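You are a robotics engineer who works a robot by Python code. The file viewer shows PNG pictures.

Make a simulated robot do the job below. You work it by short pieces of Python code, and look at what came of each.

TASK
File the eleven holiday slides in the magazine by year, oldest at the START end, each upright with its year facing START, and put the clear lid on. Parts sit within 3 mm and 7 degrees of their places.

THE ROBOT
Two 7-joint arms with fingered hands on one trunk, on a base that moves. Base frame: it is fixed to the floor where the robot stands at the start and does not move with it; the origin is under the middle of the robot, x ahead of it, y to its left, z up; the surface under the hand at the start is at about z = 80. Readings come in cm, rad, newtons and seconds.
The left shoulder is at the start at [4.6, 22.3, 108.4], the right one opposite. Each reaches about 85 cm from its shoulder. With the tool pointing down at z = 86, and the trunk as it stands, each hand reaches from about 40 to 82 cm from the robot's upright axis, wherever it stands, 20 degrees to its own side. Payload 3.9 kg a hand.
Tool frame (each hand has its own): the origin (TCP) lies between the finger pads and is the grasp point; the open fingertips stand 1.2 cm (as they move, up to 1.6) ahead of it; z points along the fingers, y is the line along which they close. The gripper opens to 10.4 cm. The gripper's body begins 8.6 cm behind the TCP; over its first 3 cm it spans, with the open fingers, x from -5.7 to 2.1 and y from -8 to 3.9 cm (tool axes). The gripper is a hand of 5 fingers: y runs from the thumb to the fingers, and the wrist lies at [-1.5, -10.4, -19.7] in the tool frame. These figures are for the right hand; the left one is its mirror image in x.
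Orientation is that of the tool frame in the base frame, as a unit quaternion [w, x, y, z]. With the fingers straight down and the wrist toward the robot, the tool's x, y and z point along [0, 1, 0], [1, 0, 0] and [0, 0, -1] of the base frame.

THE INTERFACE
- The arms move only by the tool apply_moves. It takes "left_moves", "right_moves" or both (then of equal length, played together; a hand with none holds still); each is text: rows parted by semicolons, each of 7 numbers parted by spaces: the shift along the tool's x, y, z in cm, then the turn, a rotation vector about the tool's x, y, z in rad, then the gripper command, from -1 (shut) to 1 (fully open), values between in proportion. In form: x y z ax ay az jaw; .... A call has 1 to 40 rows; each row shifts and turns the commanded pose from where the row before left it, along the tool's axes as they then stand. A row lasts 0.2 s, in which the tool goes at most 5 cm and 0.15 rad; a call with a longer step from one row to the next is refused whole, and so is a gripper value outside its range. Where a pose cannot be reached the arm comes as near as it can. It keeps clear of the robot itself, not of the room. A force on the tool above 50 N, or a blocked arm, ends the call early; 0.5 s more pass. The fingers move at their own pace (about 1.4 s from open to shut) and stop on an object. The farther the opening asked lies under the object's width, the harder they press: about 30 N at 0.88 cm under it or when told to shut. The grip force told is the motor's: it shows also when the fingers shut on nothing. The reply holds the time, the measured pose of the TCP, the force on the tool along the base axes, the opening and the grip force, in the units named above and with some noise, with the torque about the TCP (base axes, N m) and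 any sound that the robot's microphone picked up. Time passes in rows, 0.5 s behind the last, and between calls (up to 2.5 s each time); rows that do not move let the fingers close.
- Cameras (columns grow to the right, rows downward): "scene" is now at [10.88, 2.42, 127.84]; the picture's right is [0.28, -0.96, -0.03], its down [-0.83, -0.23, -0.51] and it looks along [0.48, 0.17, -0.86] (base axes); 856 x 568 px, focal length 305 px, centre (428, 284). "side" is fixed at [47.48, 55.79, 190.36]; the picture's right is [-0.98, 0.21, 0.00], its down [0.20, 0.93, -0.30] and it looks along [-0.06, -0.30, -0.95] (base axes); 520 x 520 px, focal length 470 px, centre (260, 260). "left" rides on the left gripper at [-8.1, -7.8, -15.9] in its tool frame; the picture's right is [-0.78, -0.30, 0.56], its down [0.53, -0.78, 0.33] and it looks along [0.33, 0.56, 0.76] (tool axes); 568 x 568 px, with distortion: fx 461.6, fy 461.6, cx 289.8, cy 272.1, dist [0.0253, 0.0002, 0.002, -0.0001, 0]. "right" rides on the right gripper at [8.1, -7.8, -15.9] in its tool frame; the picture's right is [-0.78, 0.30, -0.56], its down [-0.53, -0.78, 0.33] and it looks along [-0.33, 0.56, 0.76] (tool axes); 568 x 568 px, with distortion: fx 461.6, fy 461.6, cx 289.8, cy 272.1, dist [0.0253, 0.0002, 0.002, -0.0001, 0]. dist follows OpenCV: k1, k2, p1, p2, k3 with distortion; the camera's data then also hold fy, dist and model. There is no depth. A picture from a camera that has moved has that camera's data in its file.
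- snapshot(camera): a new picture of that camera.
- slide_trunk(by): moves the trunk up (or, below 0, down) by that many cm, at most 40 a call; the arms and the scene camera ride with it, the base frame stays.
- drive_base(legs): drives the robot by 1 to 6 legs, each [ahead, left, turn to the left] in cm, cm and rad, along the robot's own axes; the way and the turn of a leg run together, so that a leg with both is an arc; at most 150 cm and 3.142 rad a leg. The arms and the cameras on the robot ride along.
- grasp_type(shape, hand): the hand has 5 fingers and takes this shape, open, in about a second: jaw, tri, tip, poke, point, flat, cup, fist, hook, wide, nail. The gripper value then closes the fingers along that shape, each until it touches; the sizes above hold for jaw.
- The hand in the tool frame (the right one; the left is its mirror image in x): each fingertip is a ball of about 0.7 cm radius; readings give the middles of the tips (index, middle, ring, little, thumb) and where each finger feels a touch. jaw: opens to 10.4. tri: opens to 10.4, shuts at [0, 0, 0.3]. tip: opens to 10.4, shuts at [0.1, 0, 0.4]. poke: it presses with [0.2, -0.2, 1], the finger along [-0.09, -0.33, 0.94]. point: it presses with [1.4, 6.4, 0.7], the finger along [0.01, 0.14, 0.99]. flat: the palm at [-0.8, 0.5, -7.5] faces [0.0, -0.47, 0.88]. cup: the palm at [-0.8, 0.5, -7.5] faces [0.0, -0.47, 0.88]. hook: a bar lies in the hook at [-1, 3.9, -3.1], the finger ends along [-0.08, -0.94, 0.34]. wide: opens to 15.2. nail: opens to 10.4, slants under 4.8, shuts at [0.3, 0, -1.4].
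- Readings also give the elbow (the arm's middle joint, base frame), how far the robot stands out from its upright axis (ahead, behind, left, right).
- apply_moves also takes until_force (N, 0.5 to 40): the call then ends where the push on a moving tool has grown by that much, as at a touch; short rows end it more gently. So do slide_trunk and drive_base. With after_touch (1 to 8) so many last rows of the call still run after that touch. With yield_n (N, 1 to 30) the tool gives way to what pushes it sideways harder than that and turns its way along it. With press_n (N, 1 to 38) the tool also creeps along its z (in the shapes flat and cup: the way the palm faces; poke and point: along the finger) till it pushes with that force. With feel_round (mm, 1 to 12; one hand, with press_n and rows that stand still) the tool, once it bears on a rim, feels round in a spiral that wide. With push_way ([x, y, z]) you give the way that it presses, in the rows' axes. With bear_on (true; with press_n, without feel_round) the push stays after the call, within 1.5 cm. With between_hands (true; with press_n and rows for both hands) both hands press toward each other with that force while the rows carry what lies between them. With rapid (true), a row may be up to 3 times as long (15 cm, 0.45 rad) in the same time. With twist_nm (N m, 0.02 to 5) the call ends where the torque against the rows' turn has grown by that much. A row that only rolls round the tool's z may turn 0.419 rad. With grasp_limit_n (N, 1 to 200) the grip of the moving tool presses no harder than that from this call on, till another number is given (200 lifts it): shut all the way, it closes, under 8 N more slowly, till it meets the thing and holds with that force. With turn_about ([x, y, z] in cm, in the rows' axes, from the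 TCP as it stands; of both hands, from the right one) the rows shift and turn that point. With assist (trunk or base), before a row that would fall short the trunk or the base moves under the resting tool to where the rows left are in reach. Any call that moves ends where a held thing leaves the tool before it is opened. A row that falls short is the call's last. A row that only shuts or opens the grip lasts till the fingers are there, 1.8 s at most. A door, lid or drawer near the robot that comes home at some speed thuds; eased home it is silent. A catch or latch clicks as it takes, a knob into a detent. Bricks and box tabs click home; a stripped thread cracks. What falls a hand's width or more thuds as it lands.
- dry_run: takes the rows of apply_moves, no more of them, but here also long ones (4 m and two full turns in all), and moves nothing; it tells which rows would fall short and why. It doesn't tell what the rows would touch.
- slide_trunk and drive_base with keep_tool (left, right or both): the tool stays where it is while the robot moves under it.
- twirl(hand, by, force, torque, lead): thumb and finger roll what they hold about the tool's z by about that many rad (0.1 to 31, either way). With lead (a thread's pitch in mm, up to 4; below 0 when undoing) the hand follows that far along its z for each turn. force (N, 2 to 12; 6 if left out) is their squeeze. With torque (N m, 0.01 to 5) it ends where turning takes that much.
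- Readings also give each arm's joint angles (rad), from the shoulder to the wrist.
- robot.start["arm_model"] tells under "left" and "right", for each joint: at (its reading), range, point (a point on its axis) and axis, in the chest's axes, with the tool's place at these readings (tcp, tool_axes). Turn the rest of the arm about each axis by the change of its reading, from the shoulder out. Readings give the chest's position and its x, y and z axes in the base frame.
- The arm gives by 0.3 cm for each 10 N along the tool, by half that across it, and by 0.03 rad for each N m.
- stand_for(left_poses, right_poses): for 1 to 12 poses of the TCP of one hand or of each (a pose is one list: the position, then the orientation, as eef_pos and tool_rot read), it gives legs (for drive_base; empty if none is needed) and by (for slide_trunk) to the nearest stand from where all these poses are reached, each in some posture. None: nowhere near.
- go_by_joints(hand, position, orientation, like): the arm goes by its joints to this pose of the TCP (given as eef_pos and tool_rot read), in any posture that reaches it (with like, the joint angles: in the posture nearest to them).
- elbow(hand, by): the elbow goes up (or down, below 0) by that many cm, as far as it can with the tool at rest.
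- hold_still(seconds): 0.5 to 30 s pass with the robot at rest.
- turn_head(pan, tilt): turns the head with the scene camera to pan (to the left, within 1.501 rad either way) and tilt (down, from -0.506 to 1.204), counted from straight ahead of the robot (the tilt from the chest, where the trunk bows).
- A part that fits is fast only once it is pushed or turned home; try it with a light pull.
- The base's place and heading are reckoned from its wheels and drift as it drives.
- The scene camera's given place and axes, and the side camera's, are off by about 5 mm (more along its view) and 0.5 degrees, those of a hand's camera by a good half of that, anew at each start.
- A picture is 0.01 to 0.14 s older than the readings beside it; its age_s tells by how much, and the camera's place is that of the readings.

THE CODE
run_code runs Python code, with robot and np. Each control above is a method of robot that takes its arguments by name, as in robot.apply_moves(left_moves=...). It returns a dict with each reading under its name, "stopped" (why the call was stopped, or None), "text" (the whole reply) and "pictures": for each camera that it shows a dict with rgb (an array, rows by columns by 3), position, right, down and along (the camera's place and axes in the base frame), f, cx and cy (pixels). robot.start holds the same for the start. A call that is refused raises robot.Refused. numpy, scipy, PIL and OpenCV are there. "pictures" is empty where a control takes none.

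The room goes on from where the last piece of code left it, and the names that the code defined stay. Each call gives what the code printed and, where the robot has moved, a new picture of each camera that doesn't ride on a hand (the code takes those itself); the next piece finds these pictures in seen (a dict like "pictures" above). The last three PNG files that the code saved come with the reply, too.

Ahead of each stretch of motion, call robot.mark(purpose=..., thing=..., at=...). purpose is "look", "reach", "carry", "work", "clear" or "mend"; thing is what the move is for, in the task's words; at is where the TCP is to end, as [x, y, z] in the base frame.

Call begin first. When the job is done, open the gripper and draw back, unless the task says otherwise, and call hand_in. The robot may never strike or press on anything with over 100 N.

Request:
begin()

```text
The code runs in /workdir/runs/start0.
clock: 0.0
left_eef_pos: [30.79, 34.96, 110.08]
left_tool_rot: [0.001, 0.707, 0.707, 0.0]
left_wrist_force: [-0.2, -0.2, 0.0]
left_torque: [0.01, 0.0, 0.0]
left_gripper_width: 10.36
left_grasp_force: 0.0
left_shape: jaw
left_fingertips: [[-0.64, 5.82, 0.34], [1.02, 5.9, 0.41], [2.84, 5.94, -0.02], [4.31, 5.7, -1.88], [-0.01, -5.87, 0.2]]
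left_joint angles: [0.798, 2.035, -0.045, 2.257, 1.939, -1.281, 0.613]
left_elbow: [-2.86, 51.35, 120.89]
right_eef_pos: [29.62, 5.47, 113.84]
right_tool_rot: [0.001, 0.707, 0.707, 0.0]
right_wrist_force: [-0.2, -0.4, 0.9]
right_torque: [0.03, -0.06, -0.03]
right_gripper_width: 10.35
right_grasp_force: 0.1
right_shape: jaw
right_fingertips: [[0.63, 5.85, 0.34], [-1.04, 5.86, 0.45], [-2.8, 5.89, -0.02], [-4.28, 5.7, -1.95], [0.06, -5.88, 0.2]]
right_joint angles: [2.658, 0.183, -1.538, 1.92, -1.237, 1.548, -1.403]
right_elbow: [23.18, -26.11, 135.34]
trunk travel left (down, up): [-20.5, 18.7]
robot x, y, heading: [0.2, 0.04, -0.006]
stands out: [38.4, 42.0, 59.8, 31.7]
chest position: [-0.59, 0.19, 109.04]
chest axes: [[0.9936, -0.0002, -0.1133], [0.0, 1.0, -0.0019], [0.1133, 0.0019, 0.9936]]
head pan, tilt: [0.29, 0.923]
at 0 s; pictures: scene, side
```

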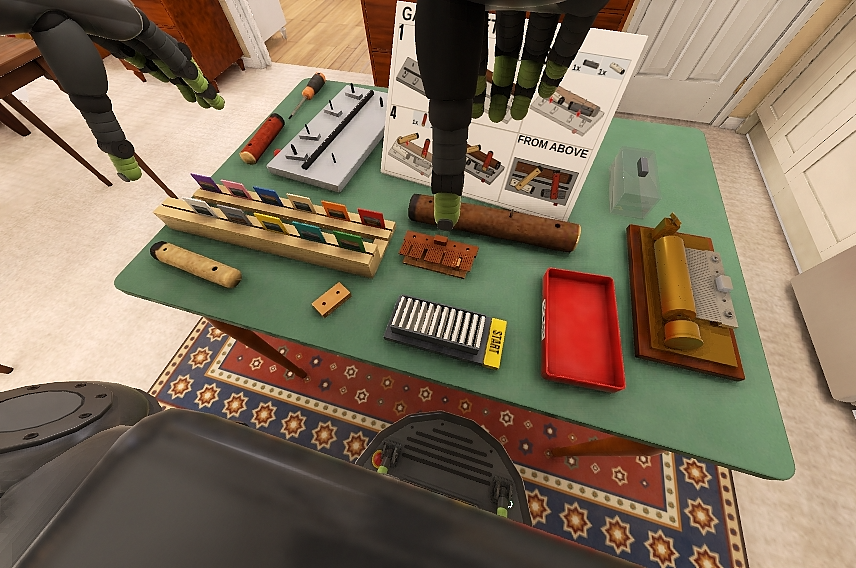

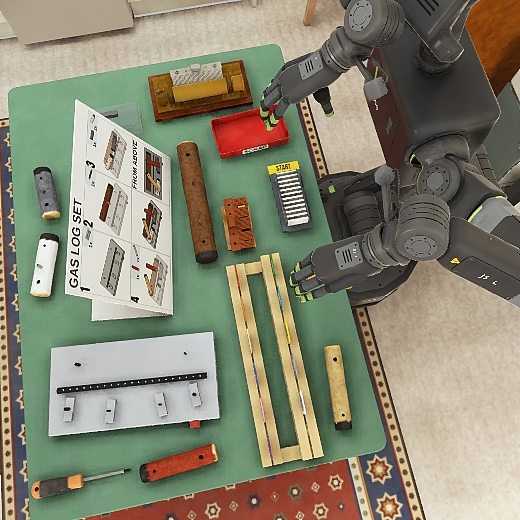

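```python
import numpy as np, cv2
from PIL import Image
print(robot.start.keys())
print(robot.start['arm_model'])
P=robot.start['pictures']
for k,v in P.items():
    print(k,{a:(b if a!='rgb' else b.shape) for a,b in v.items()})
def save(img,name,box=None,s=1):
    a=img
    if box is not None: a=a[box[1]:box[3],box[0]:box[2]]
    if s!=1: a=cv2.resize(a,None,fx=s,fy=s,interpolation=cv2.INTER_CUBIC)
    Image.fromarray(a).save(name)
save(P['scene']['rgb'],'a.png',(140,150,540,390),3.5)
l=robot.snapshot(camera='left'); r=robot.snapshot(camera='right')
print(l['text'])
save(np.hstack([l['pictures']['left']['rgb'],r['pictures']['right']['rgb']]),'b.png')
save(P['side']['rgb'],'c.png',(60,80,360,480),3)
```

```text
dict_keys(['stopped', 'text', 'clock', 'left_eef_pos', 'left_tool_rot', 'left_wrist_force', 'left_torque', 'left_gripper_width', 'left_grasp_force', 'left_shape', 'left_fingertips', 'left_joint angles', 'left_elbow', 'right_eef_pos', 'right_tool_rot', 'right_wrist_force', 'right_torque', 'right_gripper_width', 'right_grasp_force', 'right_shape', 'right_fingertips', 'right_joint angles', 'right_elbow', 'trunk travel left (down, up)', 'robot x, y, heading', 'stands out', 'chest position', 'chest axes', 'head pan, tilt', 'pictures', 'arm_model'])
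{'left': {'at': [0.79709, 2.0347, -0.04451, 2.25706, 1.93836, -1.28037, 0.61226], 'range': [[-1.15192, 2.96706], [-0.40143, 2.56563], [-2.56563, 2.56563], [0.03491, 2.51327], [-2.86234, 2.86234], [-2.00713, 2.00713], [-3.00197, 3.00197]], 'point': [[5.27, 15.15, 0.04], [5.27, 22.1, 0.05], [2.16, 30.88, 3.18], [-3.63, 51.42, 11.83], [4.25, 47.48, 16.31], [20.06, 36.14, 22.95], [23.81, 36.14, 18.92]], 'axis': [[0.0002, -1.0, -0.0019], [0.7071, -0.0012, 0.7071], [0.3166, -0.8936, -0.3181], [0.6001, 0.4484, -0.6624], [-0.7689, 0.5517, -0.3231], [-0.4215, -0.8174, -0.3927], [-0.6809, -0.0008, 0.7324]], 'slides': [False, False, False, False, False, False, False], 'tcp': [32.48, 34.66, 4.4], 'tool_axes': [[0.0007, 1.0, 0.0018], [0.9947, -0.0009, 0.103], [0.103, 0.0017, -0.9947]]}, 'right': {'at': [2.65814, 0.18378, -1.53711, 1.92039, -1.23726, 1.54828, -1.40307], 'range': [[-1.15192, 2.96706], [-0.40143, 2.56563], [-2.56563, 2.56563], [0.03491, 2.51327], [-2.86234, 2.86234], [-2.00713, 2.00713], [-3.00197, 3.00197]], 'point': [[5.28, -15.56, -0.02], [5.28, -22.51, -0.03], [9.87, -24.32, 8.47], [20.7, -26.58, 28.65], [20.58, -16.71, 29.16], [18.39, 3.56, 26.52], [22.14, 3.57, 22.49]], 'axis': [[0.0002, -1.0, -0.0019], [0.8799, 0.0011, -0.4751], [0.4672, -0.1842, 0.8648], [-0.8823, -0.0342, 0.4694], [-0.1065, 0.986, -0.1284], [-0.722, -0.1655, -0.6718], [0.681, 0.0011, -0.7322]], 'slides': [False, False, False, False, False, False, False], 'tcp': [30.82, 5.09, 7.98], 'tool_axes': [[0.0004, 1.0, 0.0018], [0.9947, -0.0005, 0.1032], [0.1032, 0.0018, -0.9947]]}}
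scene {'position': array([ 10.88,   2.42, 127.84]), 'right': array([ 0.2833, -0.9586, -0.0305]), 'down': array([-0.8275, -0.2282, -0.513 ]), 'along': array([ 0.4848,  0.1706, -0.8578]), 'f': 304.9, 'cx': 428.0, 'cy': 284.0, 'age_s': 0.086, 'rgb': (568, 856, 3)}
right {'position': array([ 21.53,  13.8 , 129.85]), 'right': array([ 0.295 , -0.7753,  0.5585]), 'down': array([-0.7763, -0.5353, -0.3329]), 'along': array([ 0.5571, -0.3353, -0.7598]), 'f': 461.6, 'cx': 289.8, 'cy': 272.1, 'fy': 461.6, 'dist': array([ 0.0253,  0.0002,  0.002 , -0.0001,  0.    ]), 'model': 'radial', 'age_s': 0.089, 'rgb': (568, 568, 3)}
left {'position': array([ 23.02,  27.13, 125.9 ]), 'right': array([-0.2956, -0.7768, -0.556 ]), 'down': array([-0.7758,  0.5348, -0.3347]), 'along': array([ 0.5574,  0.3324, -0.7608]), 'f': 461.6, 'cx': 289.8, 'cy': 272.1, 'fy': 461.6, 'dist': array([ 0.0253,  0.0002,  0.002 , -0.0001,  0.    ]), 'model': 'radial', 'age_s': 0.085, 'rgb': (568, 568, 3)}
side {'position': array([ 47.48,  55.79, 190.36]), 'right': array([-0.9786,  0.2057,  0.    ]), 'down': array([ 0.1959,  0.932 , -0.305 ]), 'along': array([-0.0627, -0.2985, -0.9523]), 'f': 469.9, 'cx': 260.0, 'cy': 260.0, 'age_s': 0.093, 'rgb': (520, 520, 3)}
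taken
at 0 s; pictures: a.png, b.png, c.png
```

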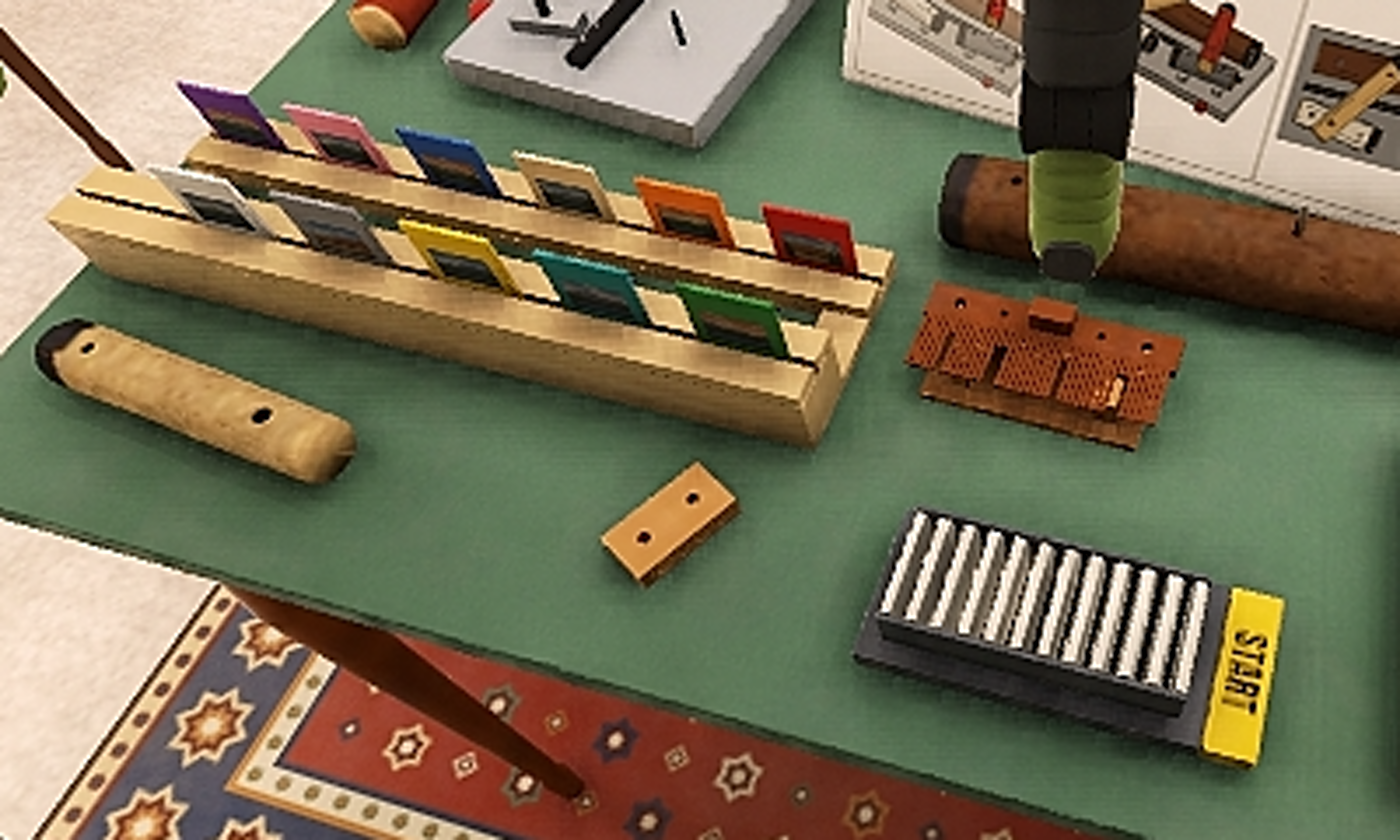

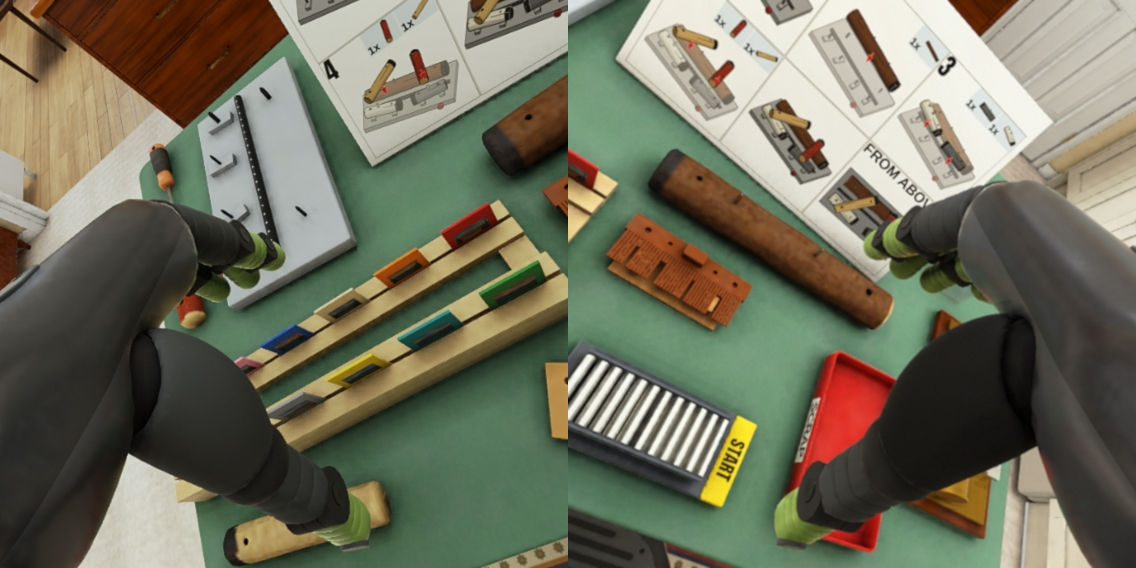

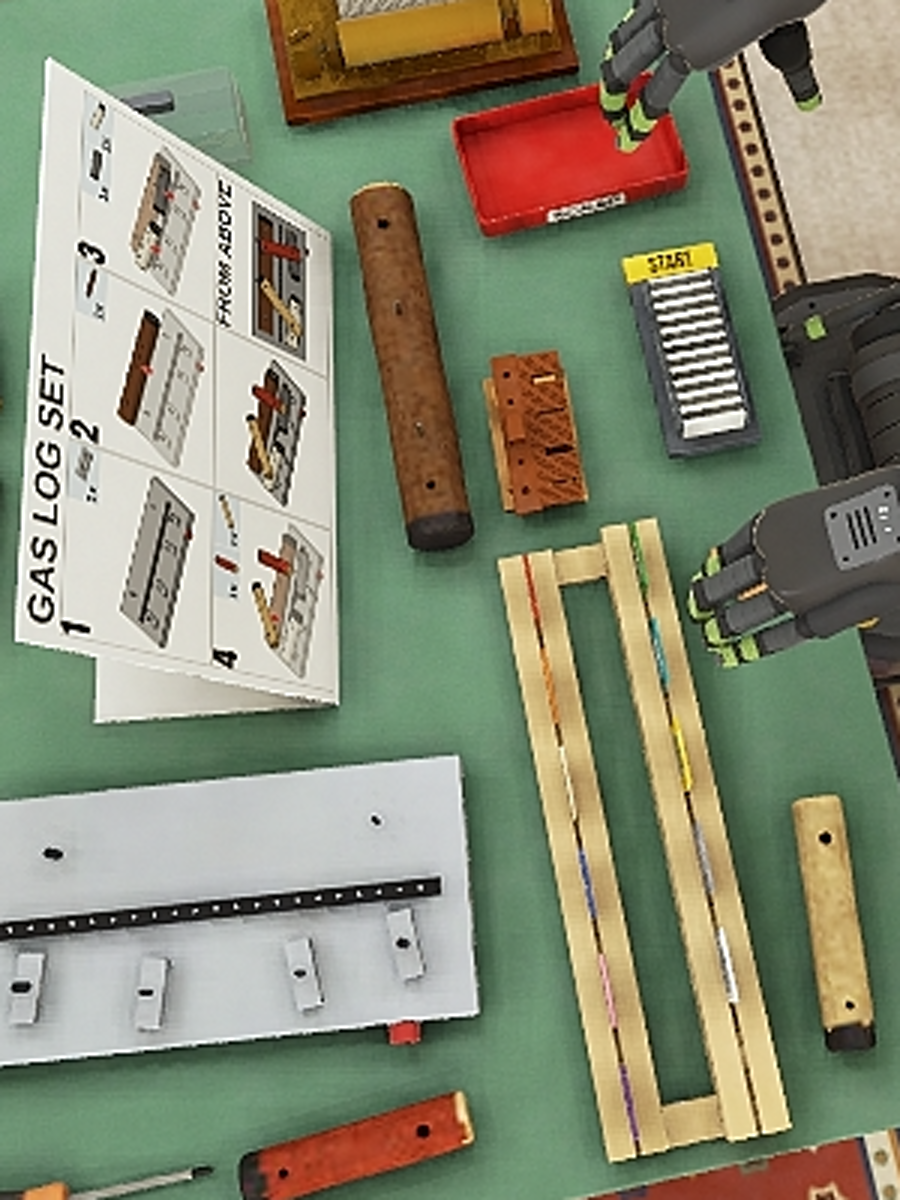

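```python
L0=l['pictures']['left']; R0=r['pictures']['right']; S0=P['scene']; D0=P['side']
save(L0['rgb'],'a.png',(230,170,568,470),4)
save(R0['rgb'],'b.png',(0,320,220,520),5)
save(S0['rgb'],'c.png',(560,120,760,280),6)
```

```text
at 0 s; pictures: a.png, b.png, c.png
```

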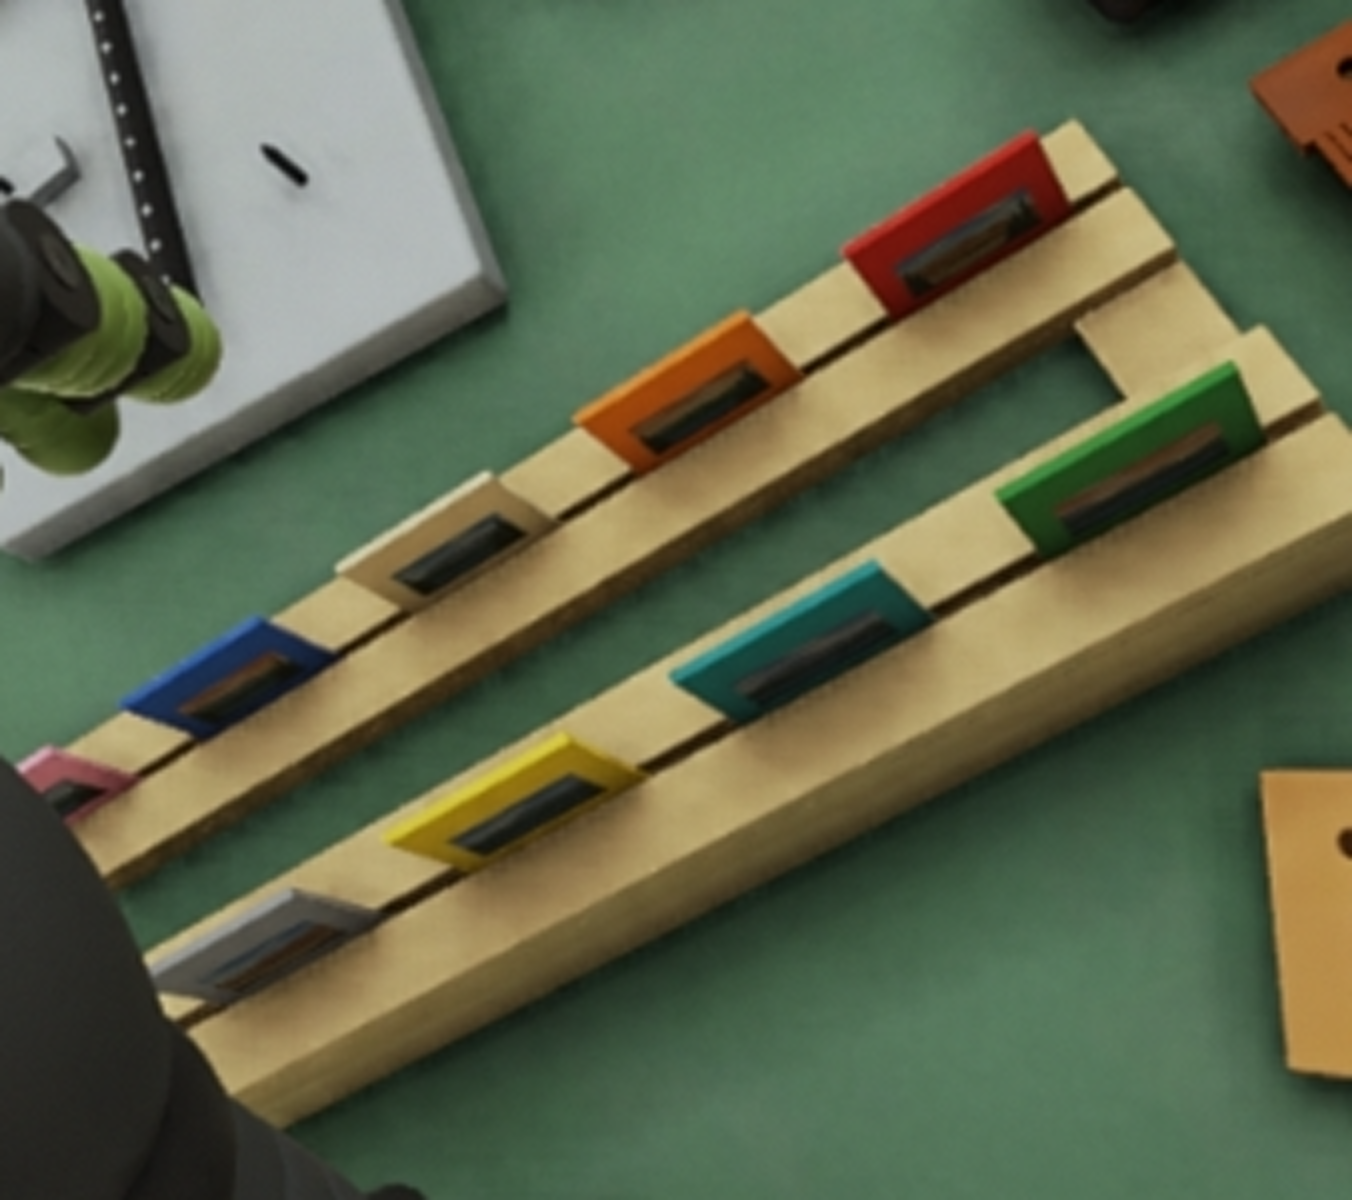

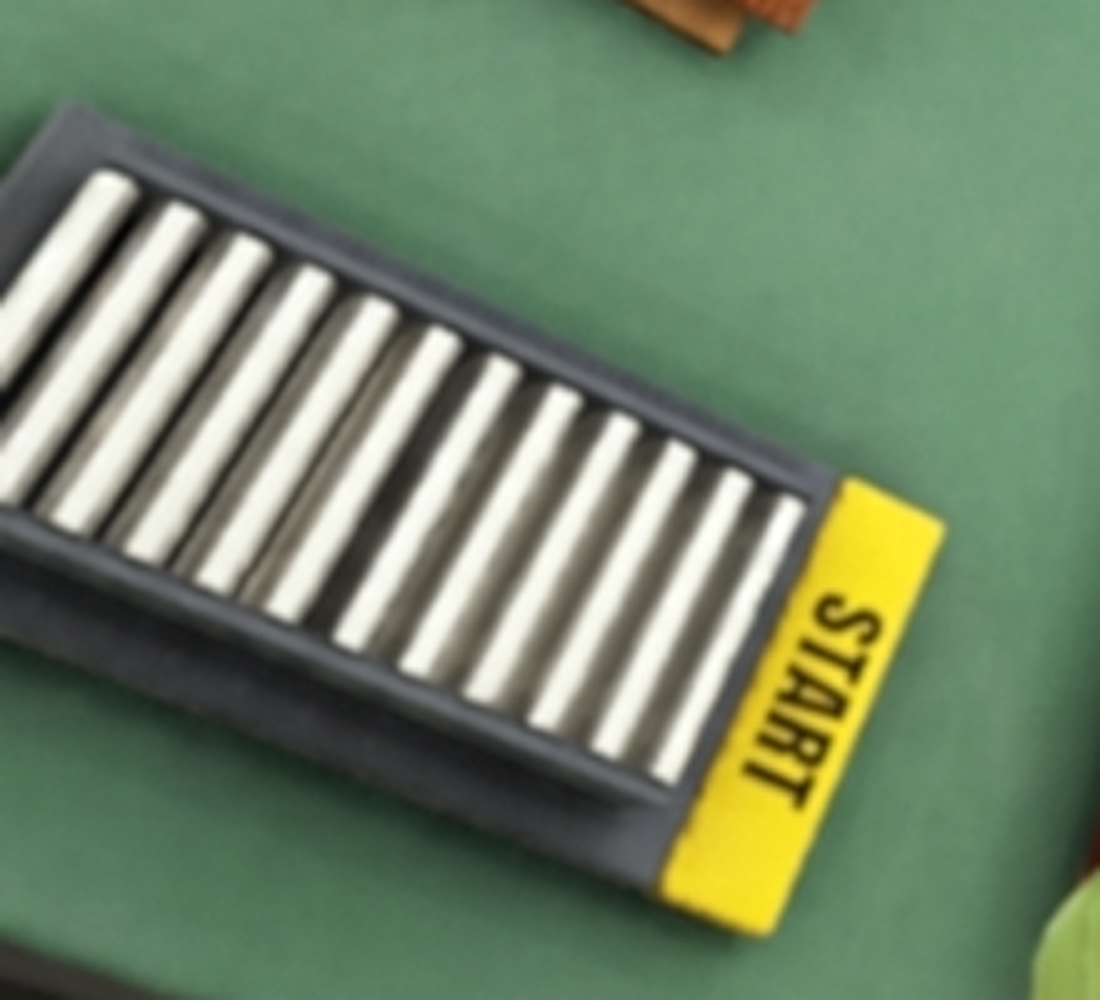

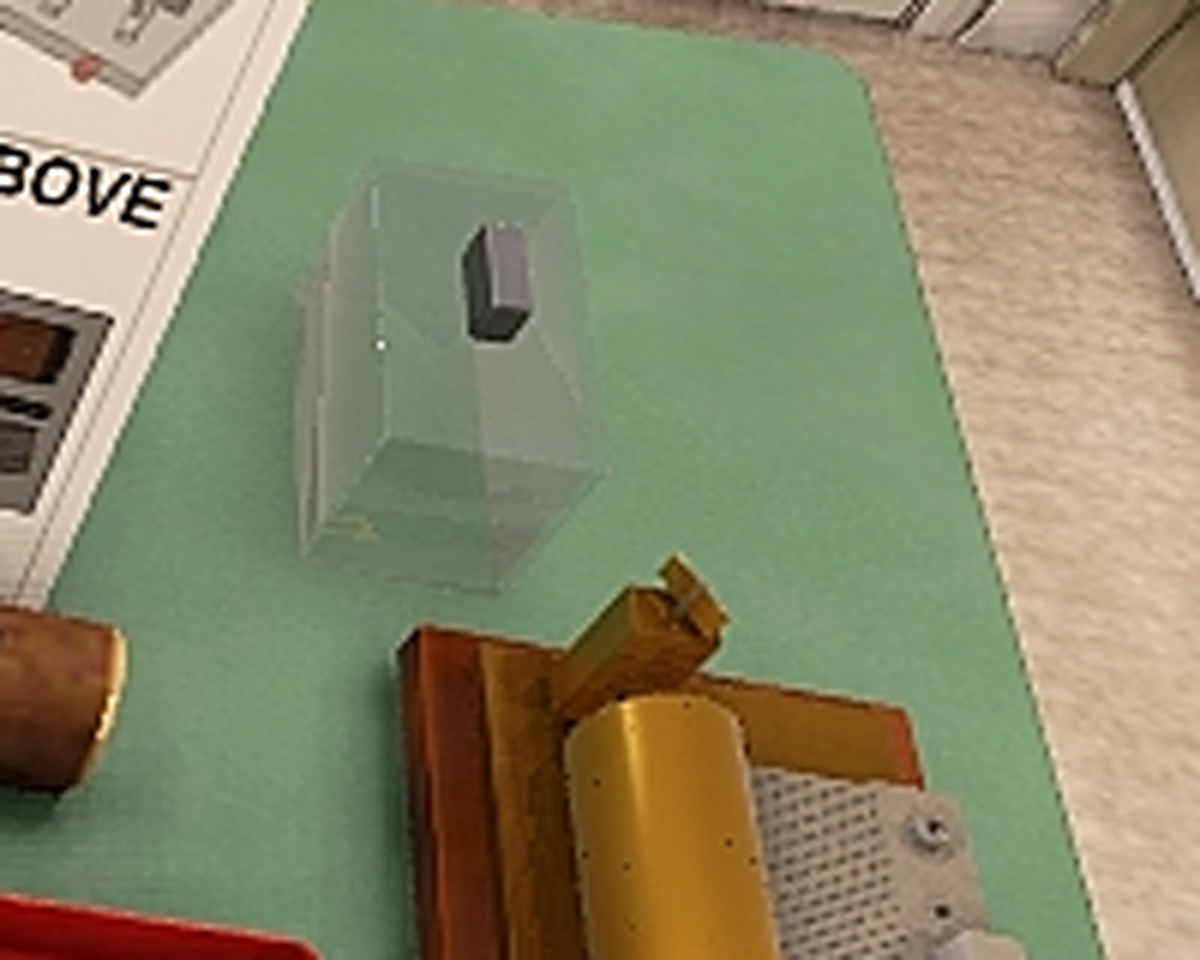

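```python
from scipy.spatial.transform import Rotation as Rot
from scipy.optimize import least_squares
np.set_printoptions(precision=3,suppress=True,linewidth=160)
def KD(c):
    K=np.array([[c['f'],0,c['cx']],[0,c.get('fy',c['f']),c['cy']],[0,0,1.]])
    d=np.array(c.get('dist',np.zeros(5)),float)
    return K,d
def CR(c):
    M=np.array([c['right'],c['down'],c['along']],float)
    u,s,vt=np.linalg.svd(M); return u@vt
def ray(c,u,v):
    K,d=KD(c)
    x,y=cv2.undistortPoints(np.array([[[u,v]]],float),K,d)[0,0]
    w=CR(c).T@np.array([x,y,1.]); return np.array(c['position'],float),w/np.linalg.norm(w)
def proj(c,X):
    X=np.atleast_2d(np.array(X,float)); K,d=KD(c)
    Y=(X-c['position'])@CR(c).T
    return cv2.projectPoints(Y,np.zeros(3),np.zeros(3),K,d)[0][:,0]
def onz(c,u,v,z):
    o,w=ray(c,u,v); return o+w*(z-o[2])/w[2]
def tri(obs):
    A=np.zeros((3,3));b=np.zeros(3);rs=[]
    for c,u,v in obs:
        o,w=ray(c,u,v); M=np.eye(3)-np.outer(w,w); A+=M;b+=M@o; rs.append((o,M))
    X=np.linalg.solve(A,b)
    return X,np.array([np.linalg.norm(M@(X-o)) for o,M in rs])
def un(box,s,u,v): return (box[0]+(u+.5)/s-.5, box[1]+(v+.5)/s-.5)
sb=((140,150),3.5); lb=((230,170),4); db=((60,80),3); rb=((0,320),5)
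pts={
'redR':[(S0,*un(*sb,851,220)),(L0,*un(*lb,1033,133)),(D0,*un(*db,527,556))],
'redL':[(S0,*un(*sb,764,205)),(L0,*un(*lb,844,251))],
'greenR':[(S0,*un(*sb,778,305)),(L0,*un(*lb,1234,364)),(D0,*un(*db,634,524))],
'greenL':[(S0,*un(*sb,677,286)),(L0,*un(*lb,998,492))],
'yelR':[(S0,*un(*sb,486,238)),(L0,*un(*lb,565,735)),(D0,*un(*db,676,718))],
'yelL':[(S0,*un(*sb,399,221)),(L0,*un(*lb,388,838)),(D0,*un(*db,690,792))],
'blueR':[(S0,*un(*sb,472,141)),(L0,*un(*lb,258,619)),(D0,*un(*db,582,850))],
'blueL':[(S0,*un(*sb,397,128)),(L0,*un(*lb,123,704)),(D0,*un(*db,594,920))],
'purpL':[(S0,*un(*sb,178,83)),(D0,*un(*db,635,1142))],
'whiteL':[(S0,*un(*sb,148,168)),(D0,*un(*db,736,1003))],
'rackfarR':[(S0,*un(*sb,895,251)),(L0,*un(*lb,1076,120)),(D0,*un(*db,499,559))],
'racknearR':[(S0,*un(*sb,803,401)),(D0,*un(*db,655,518))],
'racknearRbot':[(S0,*un(*sb,815,446))],
'startfarR':[(S0,*un(*sb,1284,599)),(R0,*un(*rb,946,524)),(D0,*un(*db,623,258))],
'startnearR':[(S0,*un(*sb,1256,767)),(R0,*un(*rb,770,936)),(D0,*un(*db,713,243))],
'startfarL':[(S0,*un(*sb,1233,588)),(R0,*un(*rb,850,476)),(D0,*un(*db,627,283))],
'startnearL':[(S0,*un(*sb,1202,752)),(R0,*un(*rb,660,890)),(D0,*un(*db,718,266))],
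'div12far':[(S0,*un(*sb,921,513)),(R0,*un(*rb,116,175))],
'div1far':[(S0,*un(*sb,1203,581)),(R0,*un(*rb,793,499))],
'div1near':[(S0,*un(*sb,1181,690)),(R0,*un(*rb,665,778))],
'knob':[(S0,*un((560,120),6,507,266)),(D0,*un(*db,150,100))],
}
for k,o in pts.items():
    if len(o)>1: print(k,*tri(o))
    else: print(k,onz(*o[0],80))
```

```text
redR [46.462 23.357 86.231] [0.506 0.637 0.181]
redL [46.6   28.415 85.917] [0.443 0.443]
greenR [38.121 23.373 89.087] [0.459 0.526 0.131]
greenL [38.103 28.433 89.055] [0.293 0.293]
yelR [38.125 38.528 89.528] [0.264 0.448 0.2  ]
yelL [38.292 43.733 89.048] [0.305 0.438 0.168]
blueR [46.58  46.022 86.427] [0.352 0.574 0.258]
blueL [46.684 50.983 86.23 ] [0.294 0.518 0.298]
purpL [46.989 65.873 86.631] [0.26 0.26]
whiteL [38.416 58.468 89.515] [0.256 0.256]
rackfarR [48.548 22.019 82.108] [0.377 0.694 0.365]
racknearR [36.046 21.784 85.161] [0.066 0.066]
racknearRbot [36.605 22.353 80.   ]
startfarR [33.176 -2.649 82.368] [0.136 0.218 0.089]
startnearR [25.255 -2.728 82.105] [0.158 0.184 0.093]
startfarL [33.269 -0.39  82.05 ] [0.127 0.234 0.125]
startnearL [25.293 -0.443 82.048] [0.137 0.213 0.091]
div12far [31.489 14.221 85.38 ] [0.197 0.197]
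div1far [31.515  1.301 85.53 ] [0.19 0.19]
div1near [26.513  1.199 85.431] [0.174 0.174]
knob [ 69.961 -22.135  88.351] [0.118 0.118]
at 0 s; pictures: none, as the robot has not moved
```

```python
pts={
'card_botL':[(S0,381,172),(L0,373,166),(D0,*un(*db,340,705)),(R0,616-568,58)],
'card_topL':[(S0,396,1),(D0,*un(*db,15,638))],
'card_topR':[(S0,646,35),(D0,*un(*db,48,58))],
'card_botR':[(S0,567,221),(D0,*un(*db,331,232)),(R0,882-568,281)],
'burnerNR':[(S0,*un(*sb,697,124)),(L0,*un(*lb,487,274)),(D0,*un(*db,459,756))],
'burnerNL':[(S0,*un(*sb,446,60)),(D0,*un(*db,479,1015))],
'rackNRbot':[(S0,*un(*sb,815,446))],
}
for k,o in pts.items():
    if len(o)>1: print(k,*tri(o))
# table edge plane: corners
print('tbl',tri([(S0,117,285),(D0,384,450)]), tri([(S0,791,478),(D0,279,46)]),tri([(S0,702,129),(D0,10,90)]))
AM=robot.start['arm_model']
def chestT(rd):
    T=np.eye(4);T[:3,:3]=np.array(rd['chest axes']).T;T[:3,3]=rd['chest position'];return T
def q2R(q): return Rot.from_quat([q[1],q[2],q[3],q[0]]).as_matrix()
def R2q(R):
    x,y,z,w=Rot.from_matrix(R).as_quat(); return [w,x,y,z]
def poseT(rd,h):
    T=np.eye(4);T[:3,:3]=q2R(rd[h+'_tool_rot']);T[:3,3]=rd[h+'_eef_pos'];return T
def fk_c(h,q,full=False):
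    m=AM[h];T=np.eye(4);ps=[]
    for i in range(7):
        a=np.array(m['axis'][i]);a=a/np.linalg.norm(a);p=np.array(m['point'][i])
        ps.append(T[:3,:3]@p+T[:3,3])
        R=Rot.from_rotvec(a*(q[i]-m['at'][i])).as_matrix()
        A=np.eye(4);A[:3,:3]=R;A[:3,3]=p-R@p;T=T@A
    E=np.eye(4);E[:3,:3]=np.array(m['tool_axes']).T;E[:3,3]=m['tcp']
    return (T@E,np.array(ps)) if full else T@E
rd=robot.start
for h in ('left','right'):
    print(chestT(rd)@fk_c(h,rd[h+'_joint angles']),poseT(rd,h)[:3,3])
print(l.keys())
```

```text
card_botL [62.979 30.808 80.908] [0.366 0.698 0.323 0.107]
card_topL [ 77.889  28.672 107.228] [0.217 0.217]
card_topR [ 72.369 -12.524 107.171] [0.172 0.172]
card_botR [ 57.45  -10.695  82.337] [0.107 0.293 0.373]
burnerNR [54.372 36.937 82.872] [0.511 0.744 0.267]
burnerNL [56.369 55.531 83.023] [0.062 0.062]
tbl (array([22.348, 69.547, 79.298]), array([0.177, 0.177])) (array([ 21.97 , -39.42 ,  82.028]), array([0.03, 0.03])) (array([ 97.621, -40.646,  81.218]), array([0.11, 0.11]))
[[ -0.      1.     -0.011  32.16 ]
 [  1.      0.     -0.001  34.856]
 [ -0.001  -0.011  -1.    109.674]
 [  0.      0.      0.      1.   ]] [ 30.79  34.96 110.08]
[[  0.001   1.     -0.011  30.946]
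 [  1.     -0.001  -0.001   5.298]
 [ -0.001  -0.011  -1.    113.435]
 [  0.      0.      0.      1.   ]] [ 29.62   5.47 113.84]
dict_keys(['stopped', 'text', 'taken', 'pictures'])
at 0 s; pictures: none, as the robot has not moved
```

```python
rd=robot.start
CH={h:poseT(rd,h)@np.linalg.inv(fk_c(h,rd[h+'_joint angles'])) for h in ('left','right')}
def fk(h,q,full=False):
    if full:
        T,ps=fk_c(h,q,True); return CH[h]@T, ps@CH[h][:3,:3].T+CH[h][:3,3]
    return CH[h]@fk_c(h,q)
def ik(h,T,q0,w=0.3,margin=0.05):
    rg=np.array(AM[h]['range']);lo=rg[:,0]+margin;hi=rg[:,1]-margin
    q0=np.clip(q0,lo+1e-3,hi-1e-3)
    def f(q):
        A=fk(h,q)
        return np.r_[A[:3,3]-T[:3,3],30*Rot.from_matrix(A[:3,:3]@T[:3,:3].T).as_rotvec(),w*0.1*(q-q0)]
    s=least_squares(f,q0,bounds=(lo,hi)); return s.x,np.linalg.norm(s.fun[:6])
RD=np.array([[0,1,0],[1,0,0],[0,0,-1.]])
def Rz(d): return Rot.from_euler('z',d,degrees=True).as_matrix()
def Ry(d): return Rot.from_euler('y',d,degrees=True).as_matrix()
def Rx(d): return Rot.from_euler('x',d,degrees=True).as_matrix()
def mk(p,R):
    T=np.eye(4);T[:3,:3]=R;T[:3,3]=p;return T
def camT(c):
    return mk(c['position'],CR(c).T)
HC={'left':np.linalg.inv(poseT(rd,'left'))@camT(L0),'right':np.linalg.inv(poseT(rd,'right'))@camT(R0)}
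print(HC)
def vcam(h,T):
    C=T@HC[h]; c=dict(L0); c.update(position=C[:3,3],right=C[:3,0],down=C[:3,1],along=C[:3,2]); return c
names_far=['red','orange','cream','blue','pink','purple']; names_near=['green','teal','yellow','grey','white']
SL={n:np.array([46.6,25.9+7.5*i,86.3]) for i,n in enumerate(names_far)}
SL.update({n:np.array([38.2,25.9+7.5*i,89.2]) for i,n in enumerate(names_near)})
ql=np.array(rd['left_joint angles'])
for nm,p,yaw in [('green',SL['green'],0),('purple',SL['purple'],0),('white',SL['white'],0),('mag1',[29,1.8,88],-90),('mag11',[29,13.6,88],-90)]:
    q,e=ik('left',mk(p,Rz(yaw)@RD),ql); print(nm,q,round(e,2),fk('left',q,True)[1][3])
# mask of hand in left picture
g=L0['rgb'].astype(int)
mask=np.zeros((568,568),np.uint8)
cv2.fillPoly(mask,[np.array([(0,290),(110,200),(190,200),(285,240),(285,275),(225,305),(200,320),(250,380),(300,450),(370,500),(372,550),(320,550),(200,495),(135,455),(100,568),(0,568)])],1)
dist_free=cv2.distanceTransform(np.pad(1-mask,1),cv2.DIST_L2,5)[1:-1,1:-1]
def view(T,names,h='left'):
    c=vcam(h,T);out={}
    for n in names:
        p=SL[n]-[0,0,0.7]
        uv=proj(c,[p,p+[0,1,0],p+[0,0,1]])
        a=uv[1]-uv[0];b=uv[2]-uv[0]
        u,v=uv[0]
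        ins=dist_free[int(np.clip(v,0,567)),int(np.clip(u,0,567))]
        out[n]=(uv[0].round(),round(float(np.linalg.norm(a)),1),round(float(np.linalg.norm(b)),1),round(float(np.sqrt(abs(a[0]*b[1]-a[1]*b[0]))),1),round(float(ins)))
    return out
```

```text
{'left': array([[ -0.776,   0.535,   0.333,  -7.852],
       [ -0.296,  -0.776,   0.556,  -7.748],
       [  0.557,   0.333,   0.761, -15.82 ],
       [  0.   ,   0.   ,   0.   ,   1.   ]]), 'right': array([[ -0.776,  -0.535,  -0.334,   8.307],
       [  0.296,  -0.777,   0.556,  -8.067],
       [ -0.557,   0.333,   0.761, -16.033],
       [  0.   ,   0.   ,   0.   ,   1.   ]])}
green [-0.397  2.103  0.364  2.459  0.977 -0.902  1.502] 0.0 [ 13.362  50.27  122.649]
purple [ 0.603  1.414 -0.369  1.23   1.594 -1.023 -0.33 ] 0.0 [  7.694  54.643 104.238]
white [ 0.721  1.917 -0.882  1.784  1.865 -0.635 -0.095] 0.0 [ -1.176  53.746 117.176]
mag1 [-1.019  2.516  1.071  2.315  1.68  -0.523  0.011] 0.0 [ 28.682  40.172 119.352]
mag11 [ 0.879  0.974 -0.672  2.379  1.639 -1.394 -0.369] 0.0 [17.905 48.791 95.585]
at 0 s; pictures: none, as the robot has not moved
```

```python
# hand sample points in tool frame (left hand)
HP=np.array([[-0.6,5.9,1.1],[1.1,5.9,1.1],[2.8,6,0.7],[4.3,5.7,-1.2],[0,-6,1],[-2.4,7.4,-4],[5.8,7.4,-4],[-2.4,-6.8,-5],[5.8,-6.8,-12],[-2.4,4,-10],[5.8,4,-10],[-8.1,-7.8,-15.9],[-10,-9,-17],[1.5,-10.4,-19.7]])
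def card_d(p):
    # distance to the card volume (box)
    lo=np.array([57,-14,80]);hi=np.array([92,31.5,108])
    return np.linalg.norm(np.maximum(0,np.maximum(lo-p,p-hi)))
def search(names,starts,wq=0.5):
    rg=np.array(AM['left']['range']);lo=rg[:,0]+.15;hi=rg[:,1]-.15
    pp=np.array([SL[n]-[0,0,.7] for n in names])
    def f(q):
        T,ps=fk('left',q,True);C=T@HC['left']
        Y=(pp-C[:3,3])@C[:3,:3]; d=np.linalg.norm(Y,axis=1)
        uv=461.6*Y[:,:2]/np.maximum(Y[:,2:],1)+[290,272]
        cosi=(C[0,3]-pp[:,0])/d
        res=461.6/d*np.sqrt(np.maximum(cosi,1e-3))*np.sign(cosi)
        r1=np.maximum(0,15-res)*1.0
        # free part of the picture
        out=np.maximum(0,uv[:,0]-535)+np.maximum(0,35-uv[:,1])+np.maximum(0,uv[:,1]-535)+np.maximum(0,35-uv[:,0])
        out+=np.minimum(np.maximum(0,330+np.maximum(0,uv[:,1]-400)*.6-uv[:,0]),np.maximum(0,uv[:,1]-170))
        W=HP@T[:3,:3].T+T[:3,3]
        r3=np.maximum(0,np.where(W[:,0]<52,94,89)-W[:,2])*2
        r4=[max(0,5-card_d(p))*2 for p in W]
        return np.r_[r1,out*.1,r3,r4,wq*(q-ql),max(0,105-ps[3][2])*.2]
    res=[]
    for s in starts:
        o=least_squares(f,np.clip(s,lo+1e-3,hi-1e-3),bounds=(lo,hi),max_nfev=150);res.append((o.cost,o.x))
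    res.sort(key=lambda a:a[0]);return res
starts=[]
for yaw in (-170,-130,-90,0,90,130):
    for tilt in (0,40):
        starts.append(ik('left',mk([52,48,97],Ry(tilt)@Rz(yaw)@RD),ql)[0])
allr=search(list(SL),starts)
for c,q in allr[:6]:
    T,ps=fk('left',q,True);print(round(c,1),q,'tcp',T[:3,3],'cam',(T@HC['left'])[:3,3],'y',T[:3,1],'z',T[:3,2],'ang',np.degrees(Rot.from_matrix(T[:3,:3]@RD.T).magnitude()).round(),'elb',ps[3])
for k,v in view(fk('left',allr[0][1]),list(SL)).items():print(k,v)
```

```text
144.4 [-0.872  2.416  0.626  0.997  2.121 -1.857  1.569] tcp [47.041 43.315 96.675] cam [ 61.685  45.075 109.101] y [-0.24   0.854 -0.462] z [-0.361 -0.52  -0.774] ang 104.0 elb [ 25.265  43.277 121.138]
145.8 [-0.876  2.416  0.732  1.163  2.035 -1.857  1.718] tcp [46.701 39.422 95.972] cam [ 61.397  39.456 108.462] y [-0.187  0.896 -0.403] z [-0.39  -0.444 -0.807] ang 101.0 elb [ 25.33   43.153 121.23 ]
145.8 [-0.876  2.416  0.732  1.163  2.036 -1.857  1.717] tcp [46.704 39.429 95.972] cam [ 61.397  39.472 108.464] y [-0.187  0.896 -0.403] z [-0.39  -0.445 -0.807] ang 101.0 elb [ 25.327  43.154 121.232]
146.1 [-0.853  2.415  0.643  1.076  2.093 -1.857  1.661] tcp [46.642 42.078 96.581] cam [ 61.341  43.366 109.   ] y [-0.25   0.873 -0.419] z [-0.361 -0.485 -0.796] ang 105.0 elb [ 25.023  43.265 121.57 ]
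153.3 [ 2.257  0.723 -2.416  1.096  2.016 -1.857  1.635] tcp [47.405 41.091 96.371] cam [ 61.956  40.911 109.027] y [-0.164  0.897 -0.411] z [-0.39  -0.442 -0.808] ang 99.0 elb [ 25.492  43.097 121.048]
153.9 [ 2.258  0.711 -2.413  1.109  2.008 -1.857  1.642] tcp [47.492 40.576 96.419] cam [ 62.062  39.948 109.038] y [-0.149  0.906 -0.397] z [-0.399 -0.422 -0.814] ang 99.0 elb [ 25.692  42.775 121.22 ]
red (array([588., 541.]), 20.0, 14.4, 14.4, 1)
orange (array([509., 420.]), 18.5, 11.5, 13.7, 60)
cream (array([435., 307.]), 17.5, 10.0, 13.1, 134)
blue (array([365., 199.]), 16.7, 9.7, 12.6, 88)
pink (array([298.,  95.]), 16.1, 10.5, 12.3, 96)
purple (array([233.,  -5.]), 15.8, 12.1, 12.1, 1)
green (array([443., 575.]), 17.0, 14.4, 14.4, 1)
teal (array([378., 469.]), 16.0, 12.7, 13.8, 30)
yellow (array([317., 369.]), 15.2, 11.7, 13.3, 60)
grey (array([258., 274.]), 14.6, 11.4, 12.9, 0)
white (array([201., 182.]), 14.2, 11.7, 12.6, 21)
at 0 s; pictures: none, as the robot has not moved
```

```python
A_names=['red','orange','cream','green','teal','yellow'];B_names=['blue','pink','purple','grey','white']
for nm in (A_names,B_names):
    rr=search(nm,starts,wq=1.0)
    seenq=[]
    for c,q in rr:
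        if any(np.abs(q-s).max()<.3 for s in seenq): continue
        seenq.append(q)
        T,ps=fk('left',q,True);print(round(c,1),q,'tcp',T[:3,3],'cam',(T@HC['left'])[:3,3],'y',T[:3,1],'z',T[:3,2],'ang',np.degrees(Rot.from_matrix(T[:3,:3]@RD.T).magnitude()).round(),'elb',ps[3])
    for k,v in view(fk('left',rr[0][1]),nm).items():print(k,v)
    if nm is A_names: rA=rr
    else: rB=rr
```

```text
17.6 [-0.817  2.416  0.659  1.313  2.43  -1.857  2.076] tcp [42.638 30.988 96.524] cam [ 58.045  37.455 106.155] y [-0.508  0.719 -0.475] z [-0.33  -0.672 -0.663] ang 121.0 elb [ 24.547  43.238 122.372]
66.7 [ 2.102  0.673 -2.1    0.953  1.908 -1.857  0.834] tcp [50.152 36.957 97.892] cam [ 62.007  30.751 111.78 ] y [ 0.451  0.568 -0.689] z [-0.688 -0.271 -0.673] ang 63.0 elb [ 28.107  41.485 118.426]
82.5 [ 1.76   0.856 -1.518  0.832  1.795 -1.857  0.439] tcp [49.95  40.352 93.89 ] cam [ 59.093  38.917 110.81 ] y [ 0.613  0.14  -0.777] z [-0.673 -0.422 -0.607] ang 56.0 elb [ 26.209  45.837 110.358]
98.4 [ 2.055  0.678 -2.335  0.84   2.712 -1.857 -2.852] tcp [51.723 33.615 93.822] cam [ 53.386  48.966 105.377] y [-0.922 -0.387 -0.024] z [ 0.175 -0.359 -0.917] ang 158.0 elb [ 28.431  41.822 116.82 ]
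141.9 [ 1.987  0.539 -2.402  0.533  2.355 -1.852 -0.812] tcp [49.861 42.379 95.08 ] cam [ 53.852  36.441 112.99 ] y [ 0.392 -0.581 -0.713] z [-0.725  0.281 -0.628] ang 67.0 elb [ 31.238  38.061 115.723]
287.6 [ 1.704  0.748 -1.484  0.616  2.005 -1.856 -1.751] tcp [53.672 41.657 90.611] cam [ 48.38   48.581 107.816] y [-0.17  -0.979 -0.109] z [-0.07   0.122 -0.99 ] ang 100.0 elb [ 28.663  43.226 109.193]
red (array([541., 320.]), 19.1, 13.2, 14.6, 27)
orange (array([483., 182.]), 21.2, 12.3, 15.9, 85)
cream (array([420.,  26.]), 24.2, 12.7, 17.5, 27)
green (array([381., 353.]), 15.7, 13.4, 14.1, 122)
teal (array([327., 243.]), 17.2, 13.4, 15.1, 42)
yellow (array([268., 122.]), 19.1, 14.0, 16.3, 101)
8.1 [-0.891  2.416  0.45   0.992  1.83  -1.857  1.625] tcp [43.571 54.236 94.766] cam [ 59.706  51.985 105.087] y [-0.323  0.946 -0.04 ] z [-0.448 -0.19  -0.874] ang 111.0 elb [ 25.423  43.502 120.469]
13.9 [ 1.854  0.487 -2.414  0.279  1.557 -1.857  0.834] tcp [49.92  55.945 95.194] cam [ 65.828  48.081 102.745] y [ 0.056  0.992 -0.111] z [-0.662 -0.046 -0.748] ang 92.0 elb [ 32.702  36.565 112.049]
85.0 [ 1.705  0.418 -1.874  0.361  1.045 -1.857 -1.311] tcp [53.333 54.238 95.391] cam [ 53.745  37.225 104.464] y [-0.052 -0.077 -0.996] z [-0.444  0.895 -0.046] ang 106.0 elb [ 34.023  33.959 108.574]
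108.0 [ 1.995  0.447 -2.385  0.588  1.989 -1.855 -2.718] tcp [56.718 46.347 94.901] cam [ 57.57   46.512 114.168] y [-0.907 -0.219 -0.36 ] z [ 0.209  0.51  -0.835] ang 162.0 elb [ 32.437  35.335 116.357]
119.1 [ 1.954  0.502 -2.415  0.546  1.967 -1.746 -0.915] tcp [51.347 49.45  94.114] cam [ 53.495  36.718 108.441] y [ 0.302 -0.342 -0.89 ] z [-0.636  0.623 -0.455] ang 77.0 elb [ 31.994  37.003 114.929]
blue (array([546., 460.]), 26.5, 14.8, 19.8, 23)
pink (array([490., 290.]), 21.0, 13.7, 16.6, 79)
purple (array([445., 153.]), 17.3, 13.6, 14.3, 124)
grey (array([368., 474.]), 20.4, 15.2, 17.6, 19)
white (array([338., 336.]), 17.0, 13.9, 15.3, 80)
at 0 s; pictures: none, as the robot has not moved
```

```python
from scipy.spatial.transform import Slerp
def rows_from(T0,Ts,gs):
    out=[];T=T0
    for A,g in zip(Ts,gs):
        D=np.linalg.inv(T)@A
        rv=Rot.from_matrix(D[:3,:3]).as_rotvec()
        out.append(' '.join('%.4f'%x for x in (*D[:3,3],*rv,g)));T=A
    return ';'.join(out)
def dense(T0,wps,blend=3.0):
    """dense pose list through waypoints with rounded corners"""
    K=[T0]+list(wps)
    def interp(A,B,t):
        R=A[:3,:3]@Rot.from_rotvec(t*Rot.from_matrix(A[:3,:3].T@B[:3,:3]).as_rotvec()).as_matrix()
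        return mk(A[:3,3]*(1-t)+B[:3,3]*t,R)
    def ln(A,B): return max(np.linalg.norm(A[:3,3]-B[:3,3]),1e-6)
    bl=blend if hasattr(blend,'__len__') else [blend]*len(K)
    out=[K[0]];cur=K[0]
    for i in range(1,len(K)):
        if i<len(K)-1 and bl[i-1]>0:
            a=interp(K[i],K[i-1],min(.5,bl[i-1]/ln(K[i],K[i-1])));b=interp(K[i],K[i+1],min(.5,bl[i-1]/ln(K[i],K[i+1])))
            out+=[interp(cur,a,t) for t in np.linspace(0,1,41)[1:]]
            out+=[interp(interp(a,K[i],t),interp(K[i],b,t),t) for t in np.linspace(0,1,21)[1:]]
            cur=b
        else:
            out+=[interp(cur,K[i],t) for t in np.linspace(0,1,41)[1:]];cur=K[i]
    return out,interp
def path(T0,wps,v=4.0,w=0.13,blend=3.0,n=None,ease=2):
    D,interp=dense(T0,wps,blend)
    ds=[max(np.linalg.norm(a[:3,3]-b[:3,3])/v,Rot.from_matrix(a[:3,:3].T@b[:3,:3]).magnitude()/w,1e-9) for a,b in zip(D[:-1],D[1:])]
    s=np.r_[0,np.cumsum(ds)];S=s[-1]
    def prof(n):
        i=np.arange(n);return np.minimum(1,np.minimum((i+1)/(ease+1),(n-i)/(ease+1)))
    if n is None:
        n=1
        while prof(n).sum()<S: n+=1
    p=np.cumsum(prof(n));p=p/p[-1]*S
    out=[]
    for x in p:
        j=min(np.searchsorted(s,x,side='right')-1,len(ds)-1)
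        out.append(interp(D[j],D[j+1],min(1,(x-s[j])/ds[j])))
    return out
def gw(w): return float(np.clip(w/5.2-1,-1,1))
TL=poseT(rd,'left');TR=poseT(rd,'right')
def orth(y,z):
    z=np.array(z,float);z/=np.linalg.norm(z);y=np.array(y,float);y-=z*(y@z);y/=np.linalg.norm(y);return np.c_[np.cross(y,z),y,z]
RB=orth([-0.3,0.93,-0.15],[-0.36,-0.25,-0.9]);RA=orth([-0.45,0.8,-0.4],[-0.3,-0.55,-0.78])
TB=mk([45,55,96],RB);TA=mk([43.5,34.5,96.5],RA)
for T,nm in ((TB,B_names+['cream','yellow']),(TA,A_names)):
    print(ik('left',T,rB[0][1]),(T@HC['left'])[:3,3])
    for k,v in view(T,nm).items():print(k,v)
    W=HP@T[:3,:3].T+T[:3,3];print('minz',W[:,2].min(),'card',min(card_d(p) for p in W))
p1=path(TL,[TB]);print(len(p1))
p2=path(TB,[TA]);print(len(p2))
print(robot.dry_run(left_moves=rows_from(TL,p1+p2,[0]*40))['text'])
# right park
qr=np.array(rd['right_joint angles'])
mg=np.array([[26.5,1.2,85.4],[31.5,1.2,85.4],[26.5,14.2,85.4],[31.5,14.2,85.4],[29,1.8,91],[29,13.6,91]])
for yaw,tilt,p in [(110,15,[38,-17,96]),(100,20,[38,-17,96]),(90,20,[38,-17,96]),(110,10,[37,-16,95])]:
    T=mk(p,Rx(tilt)@Rz(yaw)@RD);c=vcam('right',T);print(yaw,tilt,c['position'],proj(c,mg).round().tolist(),ik('right',T,qr))
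```

```text
(array([-0.861,  2.383,  0.485,  0.941,  1.847, -1.813,  1.562]), np.float64(6.04085219386207e-06)) [ 59.95   53.356 108.073]
blue (array([519., 452.]), 22.9, 11.6, 16.2, 49)
pink (array([464., 304.]), 19.0, 10.7, 14.1, 105)
purple (array([418., 180.]), 16.2, 11.0, 12.5, 145)
grey (array([359., 476.]), 18.8, 13.3, 15.7, 12)
white (array([324., 349.]), 16.1, 12.2, 14.0, 77)
cream (array([588., 634.]), 28.7, 15.2, 19.2, 1)
yellow (array([400., 627.]), 22.6, 15.7, 18.0, 1)
minz 93.92363541820782 card 19.80219270870352
(array([-0.767,  2.426,  0.614,  1.324,  2.289, -1.835,  2.066]), np.float64(3.890441614931349e-05)) [ 58.326  38.788 108.065]
red (array([542., 417.]), 19.2, 12.2, 13.8, 26)
orange (array([491., 282.]), 19.4, 10.5, 14.0, 77)
cream (array([440., 144.]), 20.0, 10.3, 14.3, 129)
green (array([384., 436.]), 16.1, 12.9, 13.8, 61)
teal (array([340., 323.]), 16.3, 12.2, 14.0, 72)
yellow (array([296., 208.]), 16.7, 12.2, 14.2, 33)
minz 93.02540761091848 card 6.98746482665925
17
8
every row is in reach
left fingertips at the last pose, as now bent (base frame): [[41.6, 39.1, 93.5], [40.0, 38.7, 94.2], [38.7, 38.6, 95.3], [38.1, 39.1, 97.7], [46.3, 29.6, 98.5]]
110 15 [ 32.953 -31.217 108.789] [[200.0, 171.0], [238.0, 218.0], [265.0, 139.0], [294.0, 176.0], [265.0, 153.0], [315.0, 125.0]] (array([ 2.446,  0.787, -2.516,  2.426, -2.077,  0.069, -2.952]), np.float64(18.188906271729046))
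100 20 [ 31.22  -31.305 107.856] [[146.0, 176.0], [194.0, 218.0], [205.0, 133.0], [240.0, 167.0], [213.0, 149.0], [255.0, 113.0]] (array([ 2.418,  0.913, -2.516,  2.411, -2.014,  0.042, -2.952]), np.float64(16.110067212110135))
90 20 [ 29.693 -30.064 108.307] [[106.0, 171.0], [163.0, 209.0], [159.0, 112.0], [201.0, 144.0], [173.0, 135.0], [209.0, 86.0]] (array([ 2.459,  0.983, -2.516,  2.421, -1.868,  0.116, -2.952]), np.float64(13.957941252348503))
110 10 [ 31.953 -29.048 108.98 ] [[224.0, 164.0], [263.0, 212.0], [293.0, 125.0], [324.0, 164.0], [291.0, 145.0], [346.0, 111.0]] (array([ 2.479,  0.713, -2.516,  2.456, -2.01 ,  0.137, -2.952]), np.float64(17.05575655100453))
at 0 s; pictures: scene, side
```

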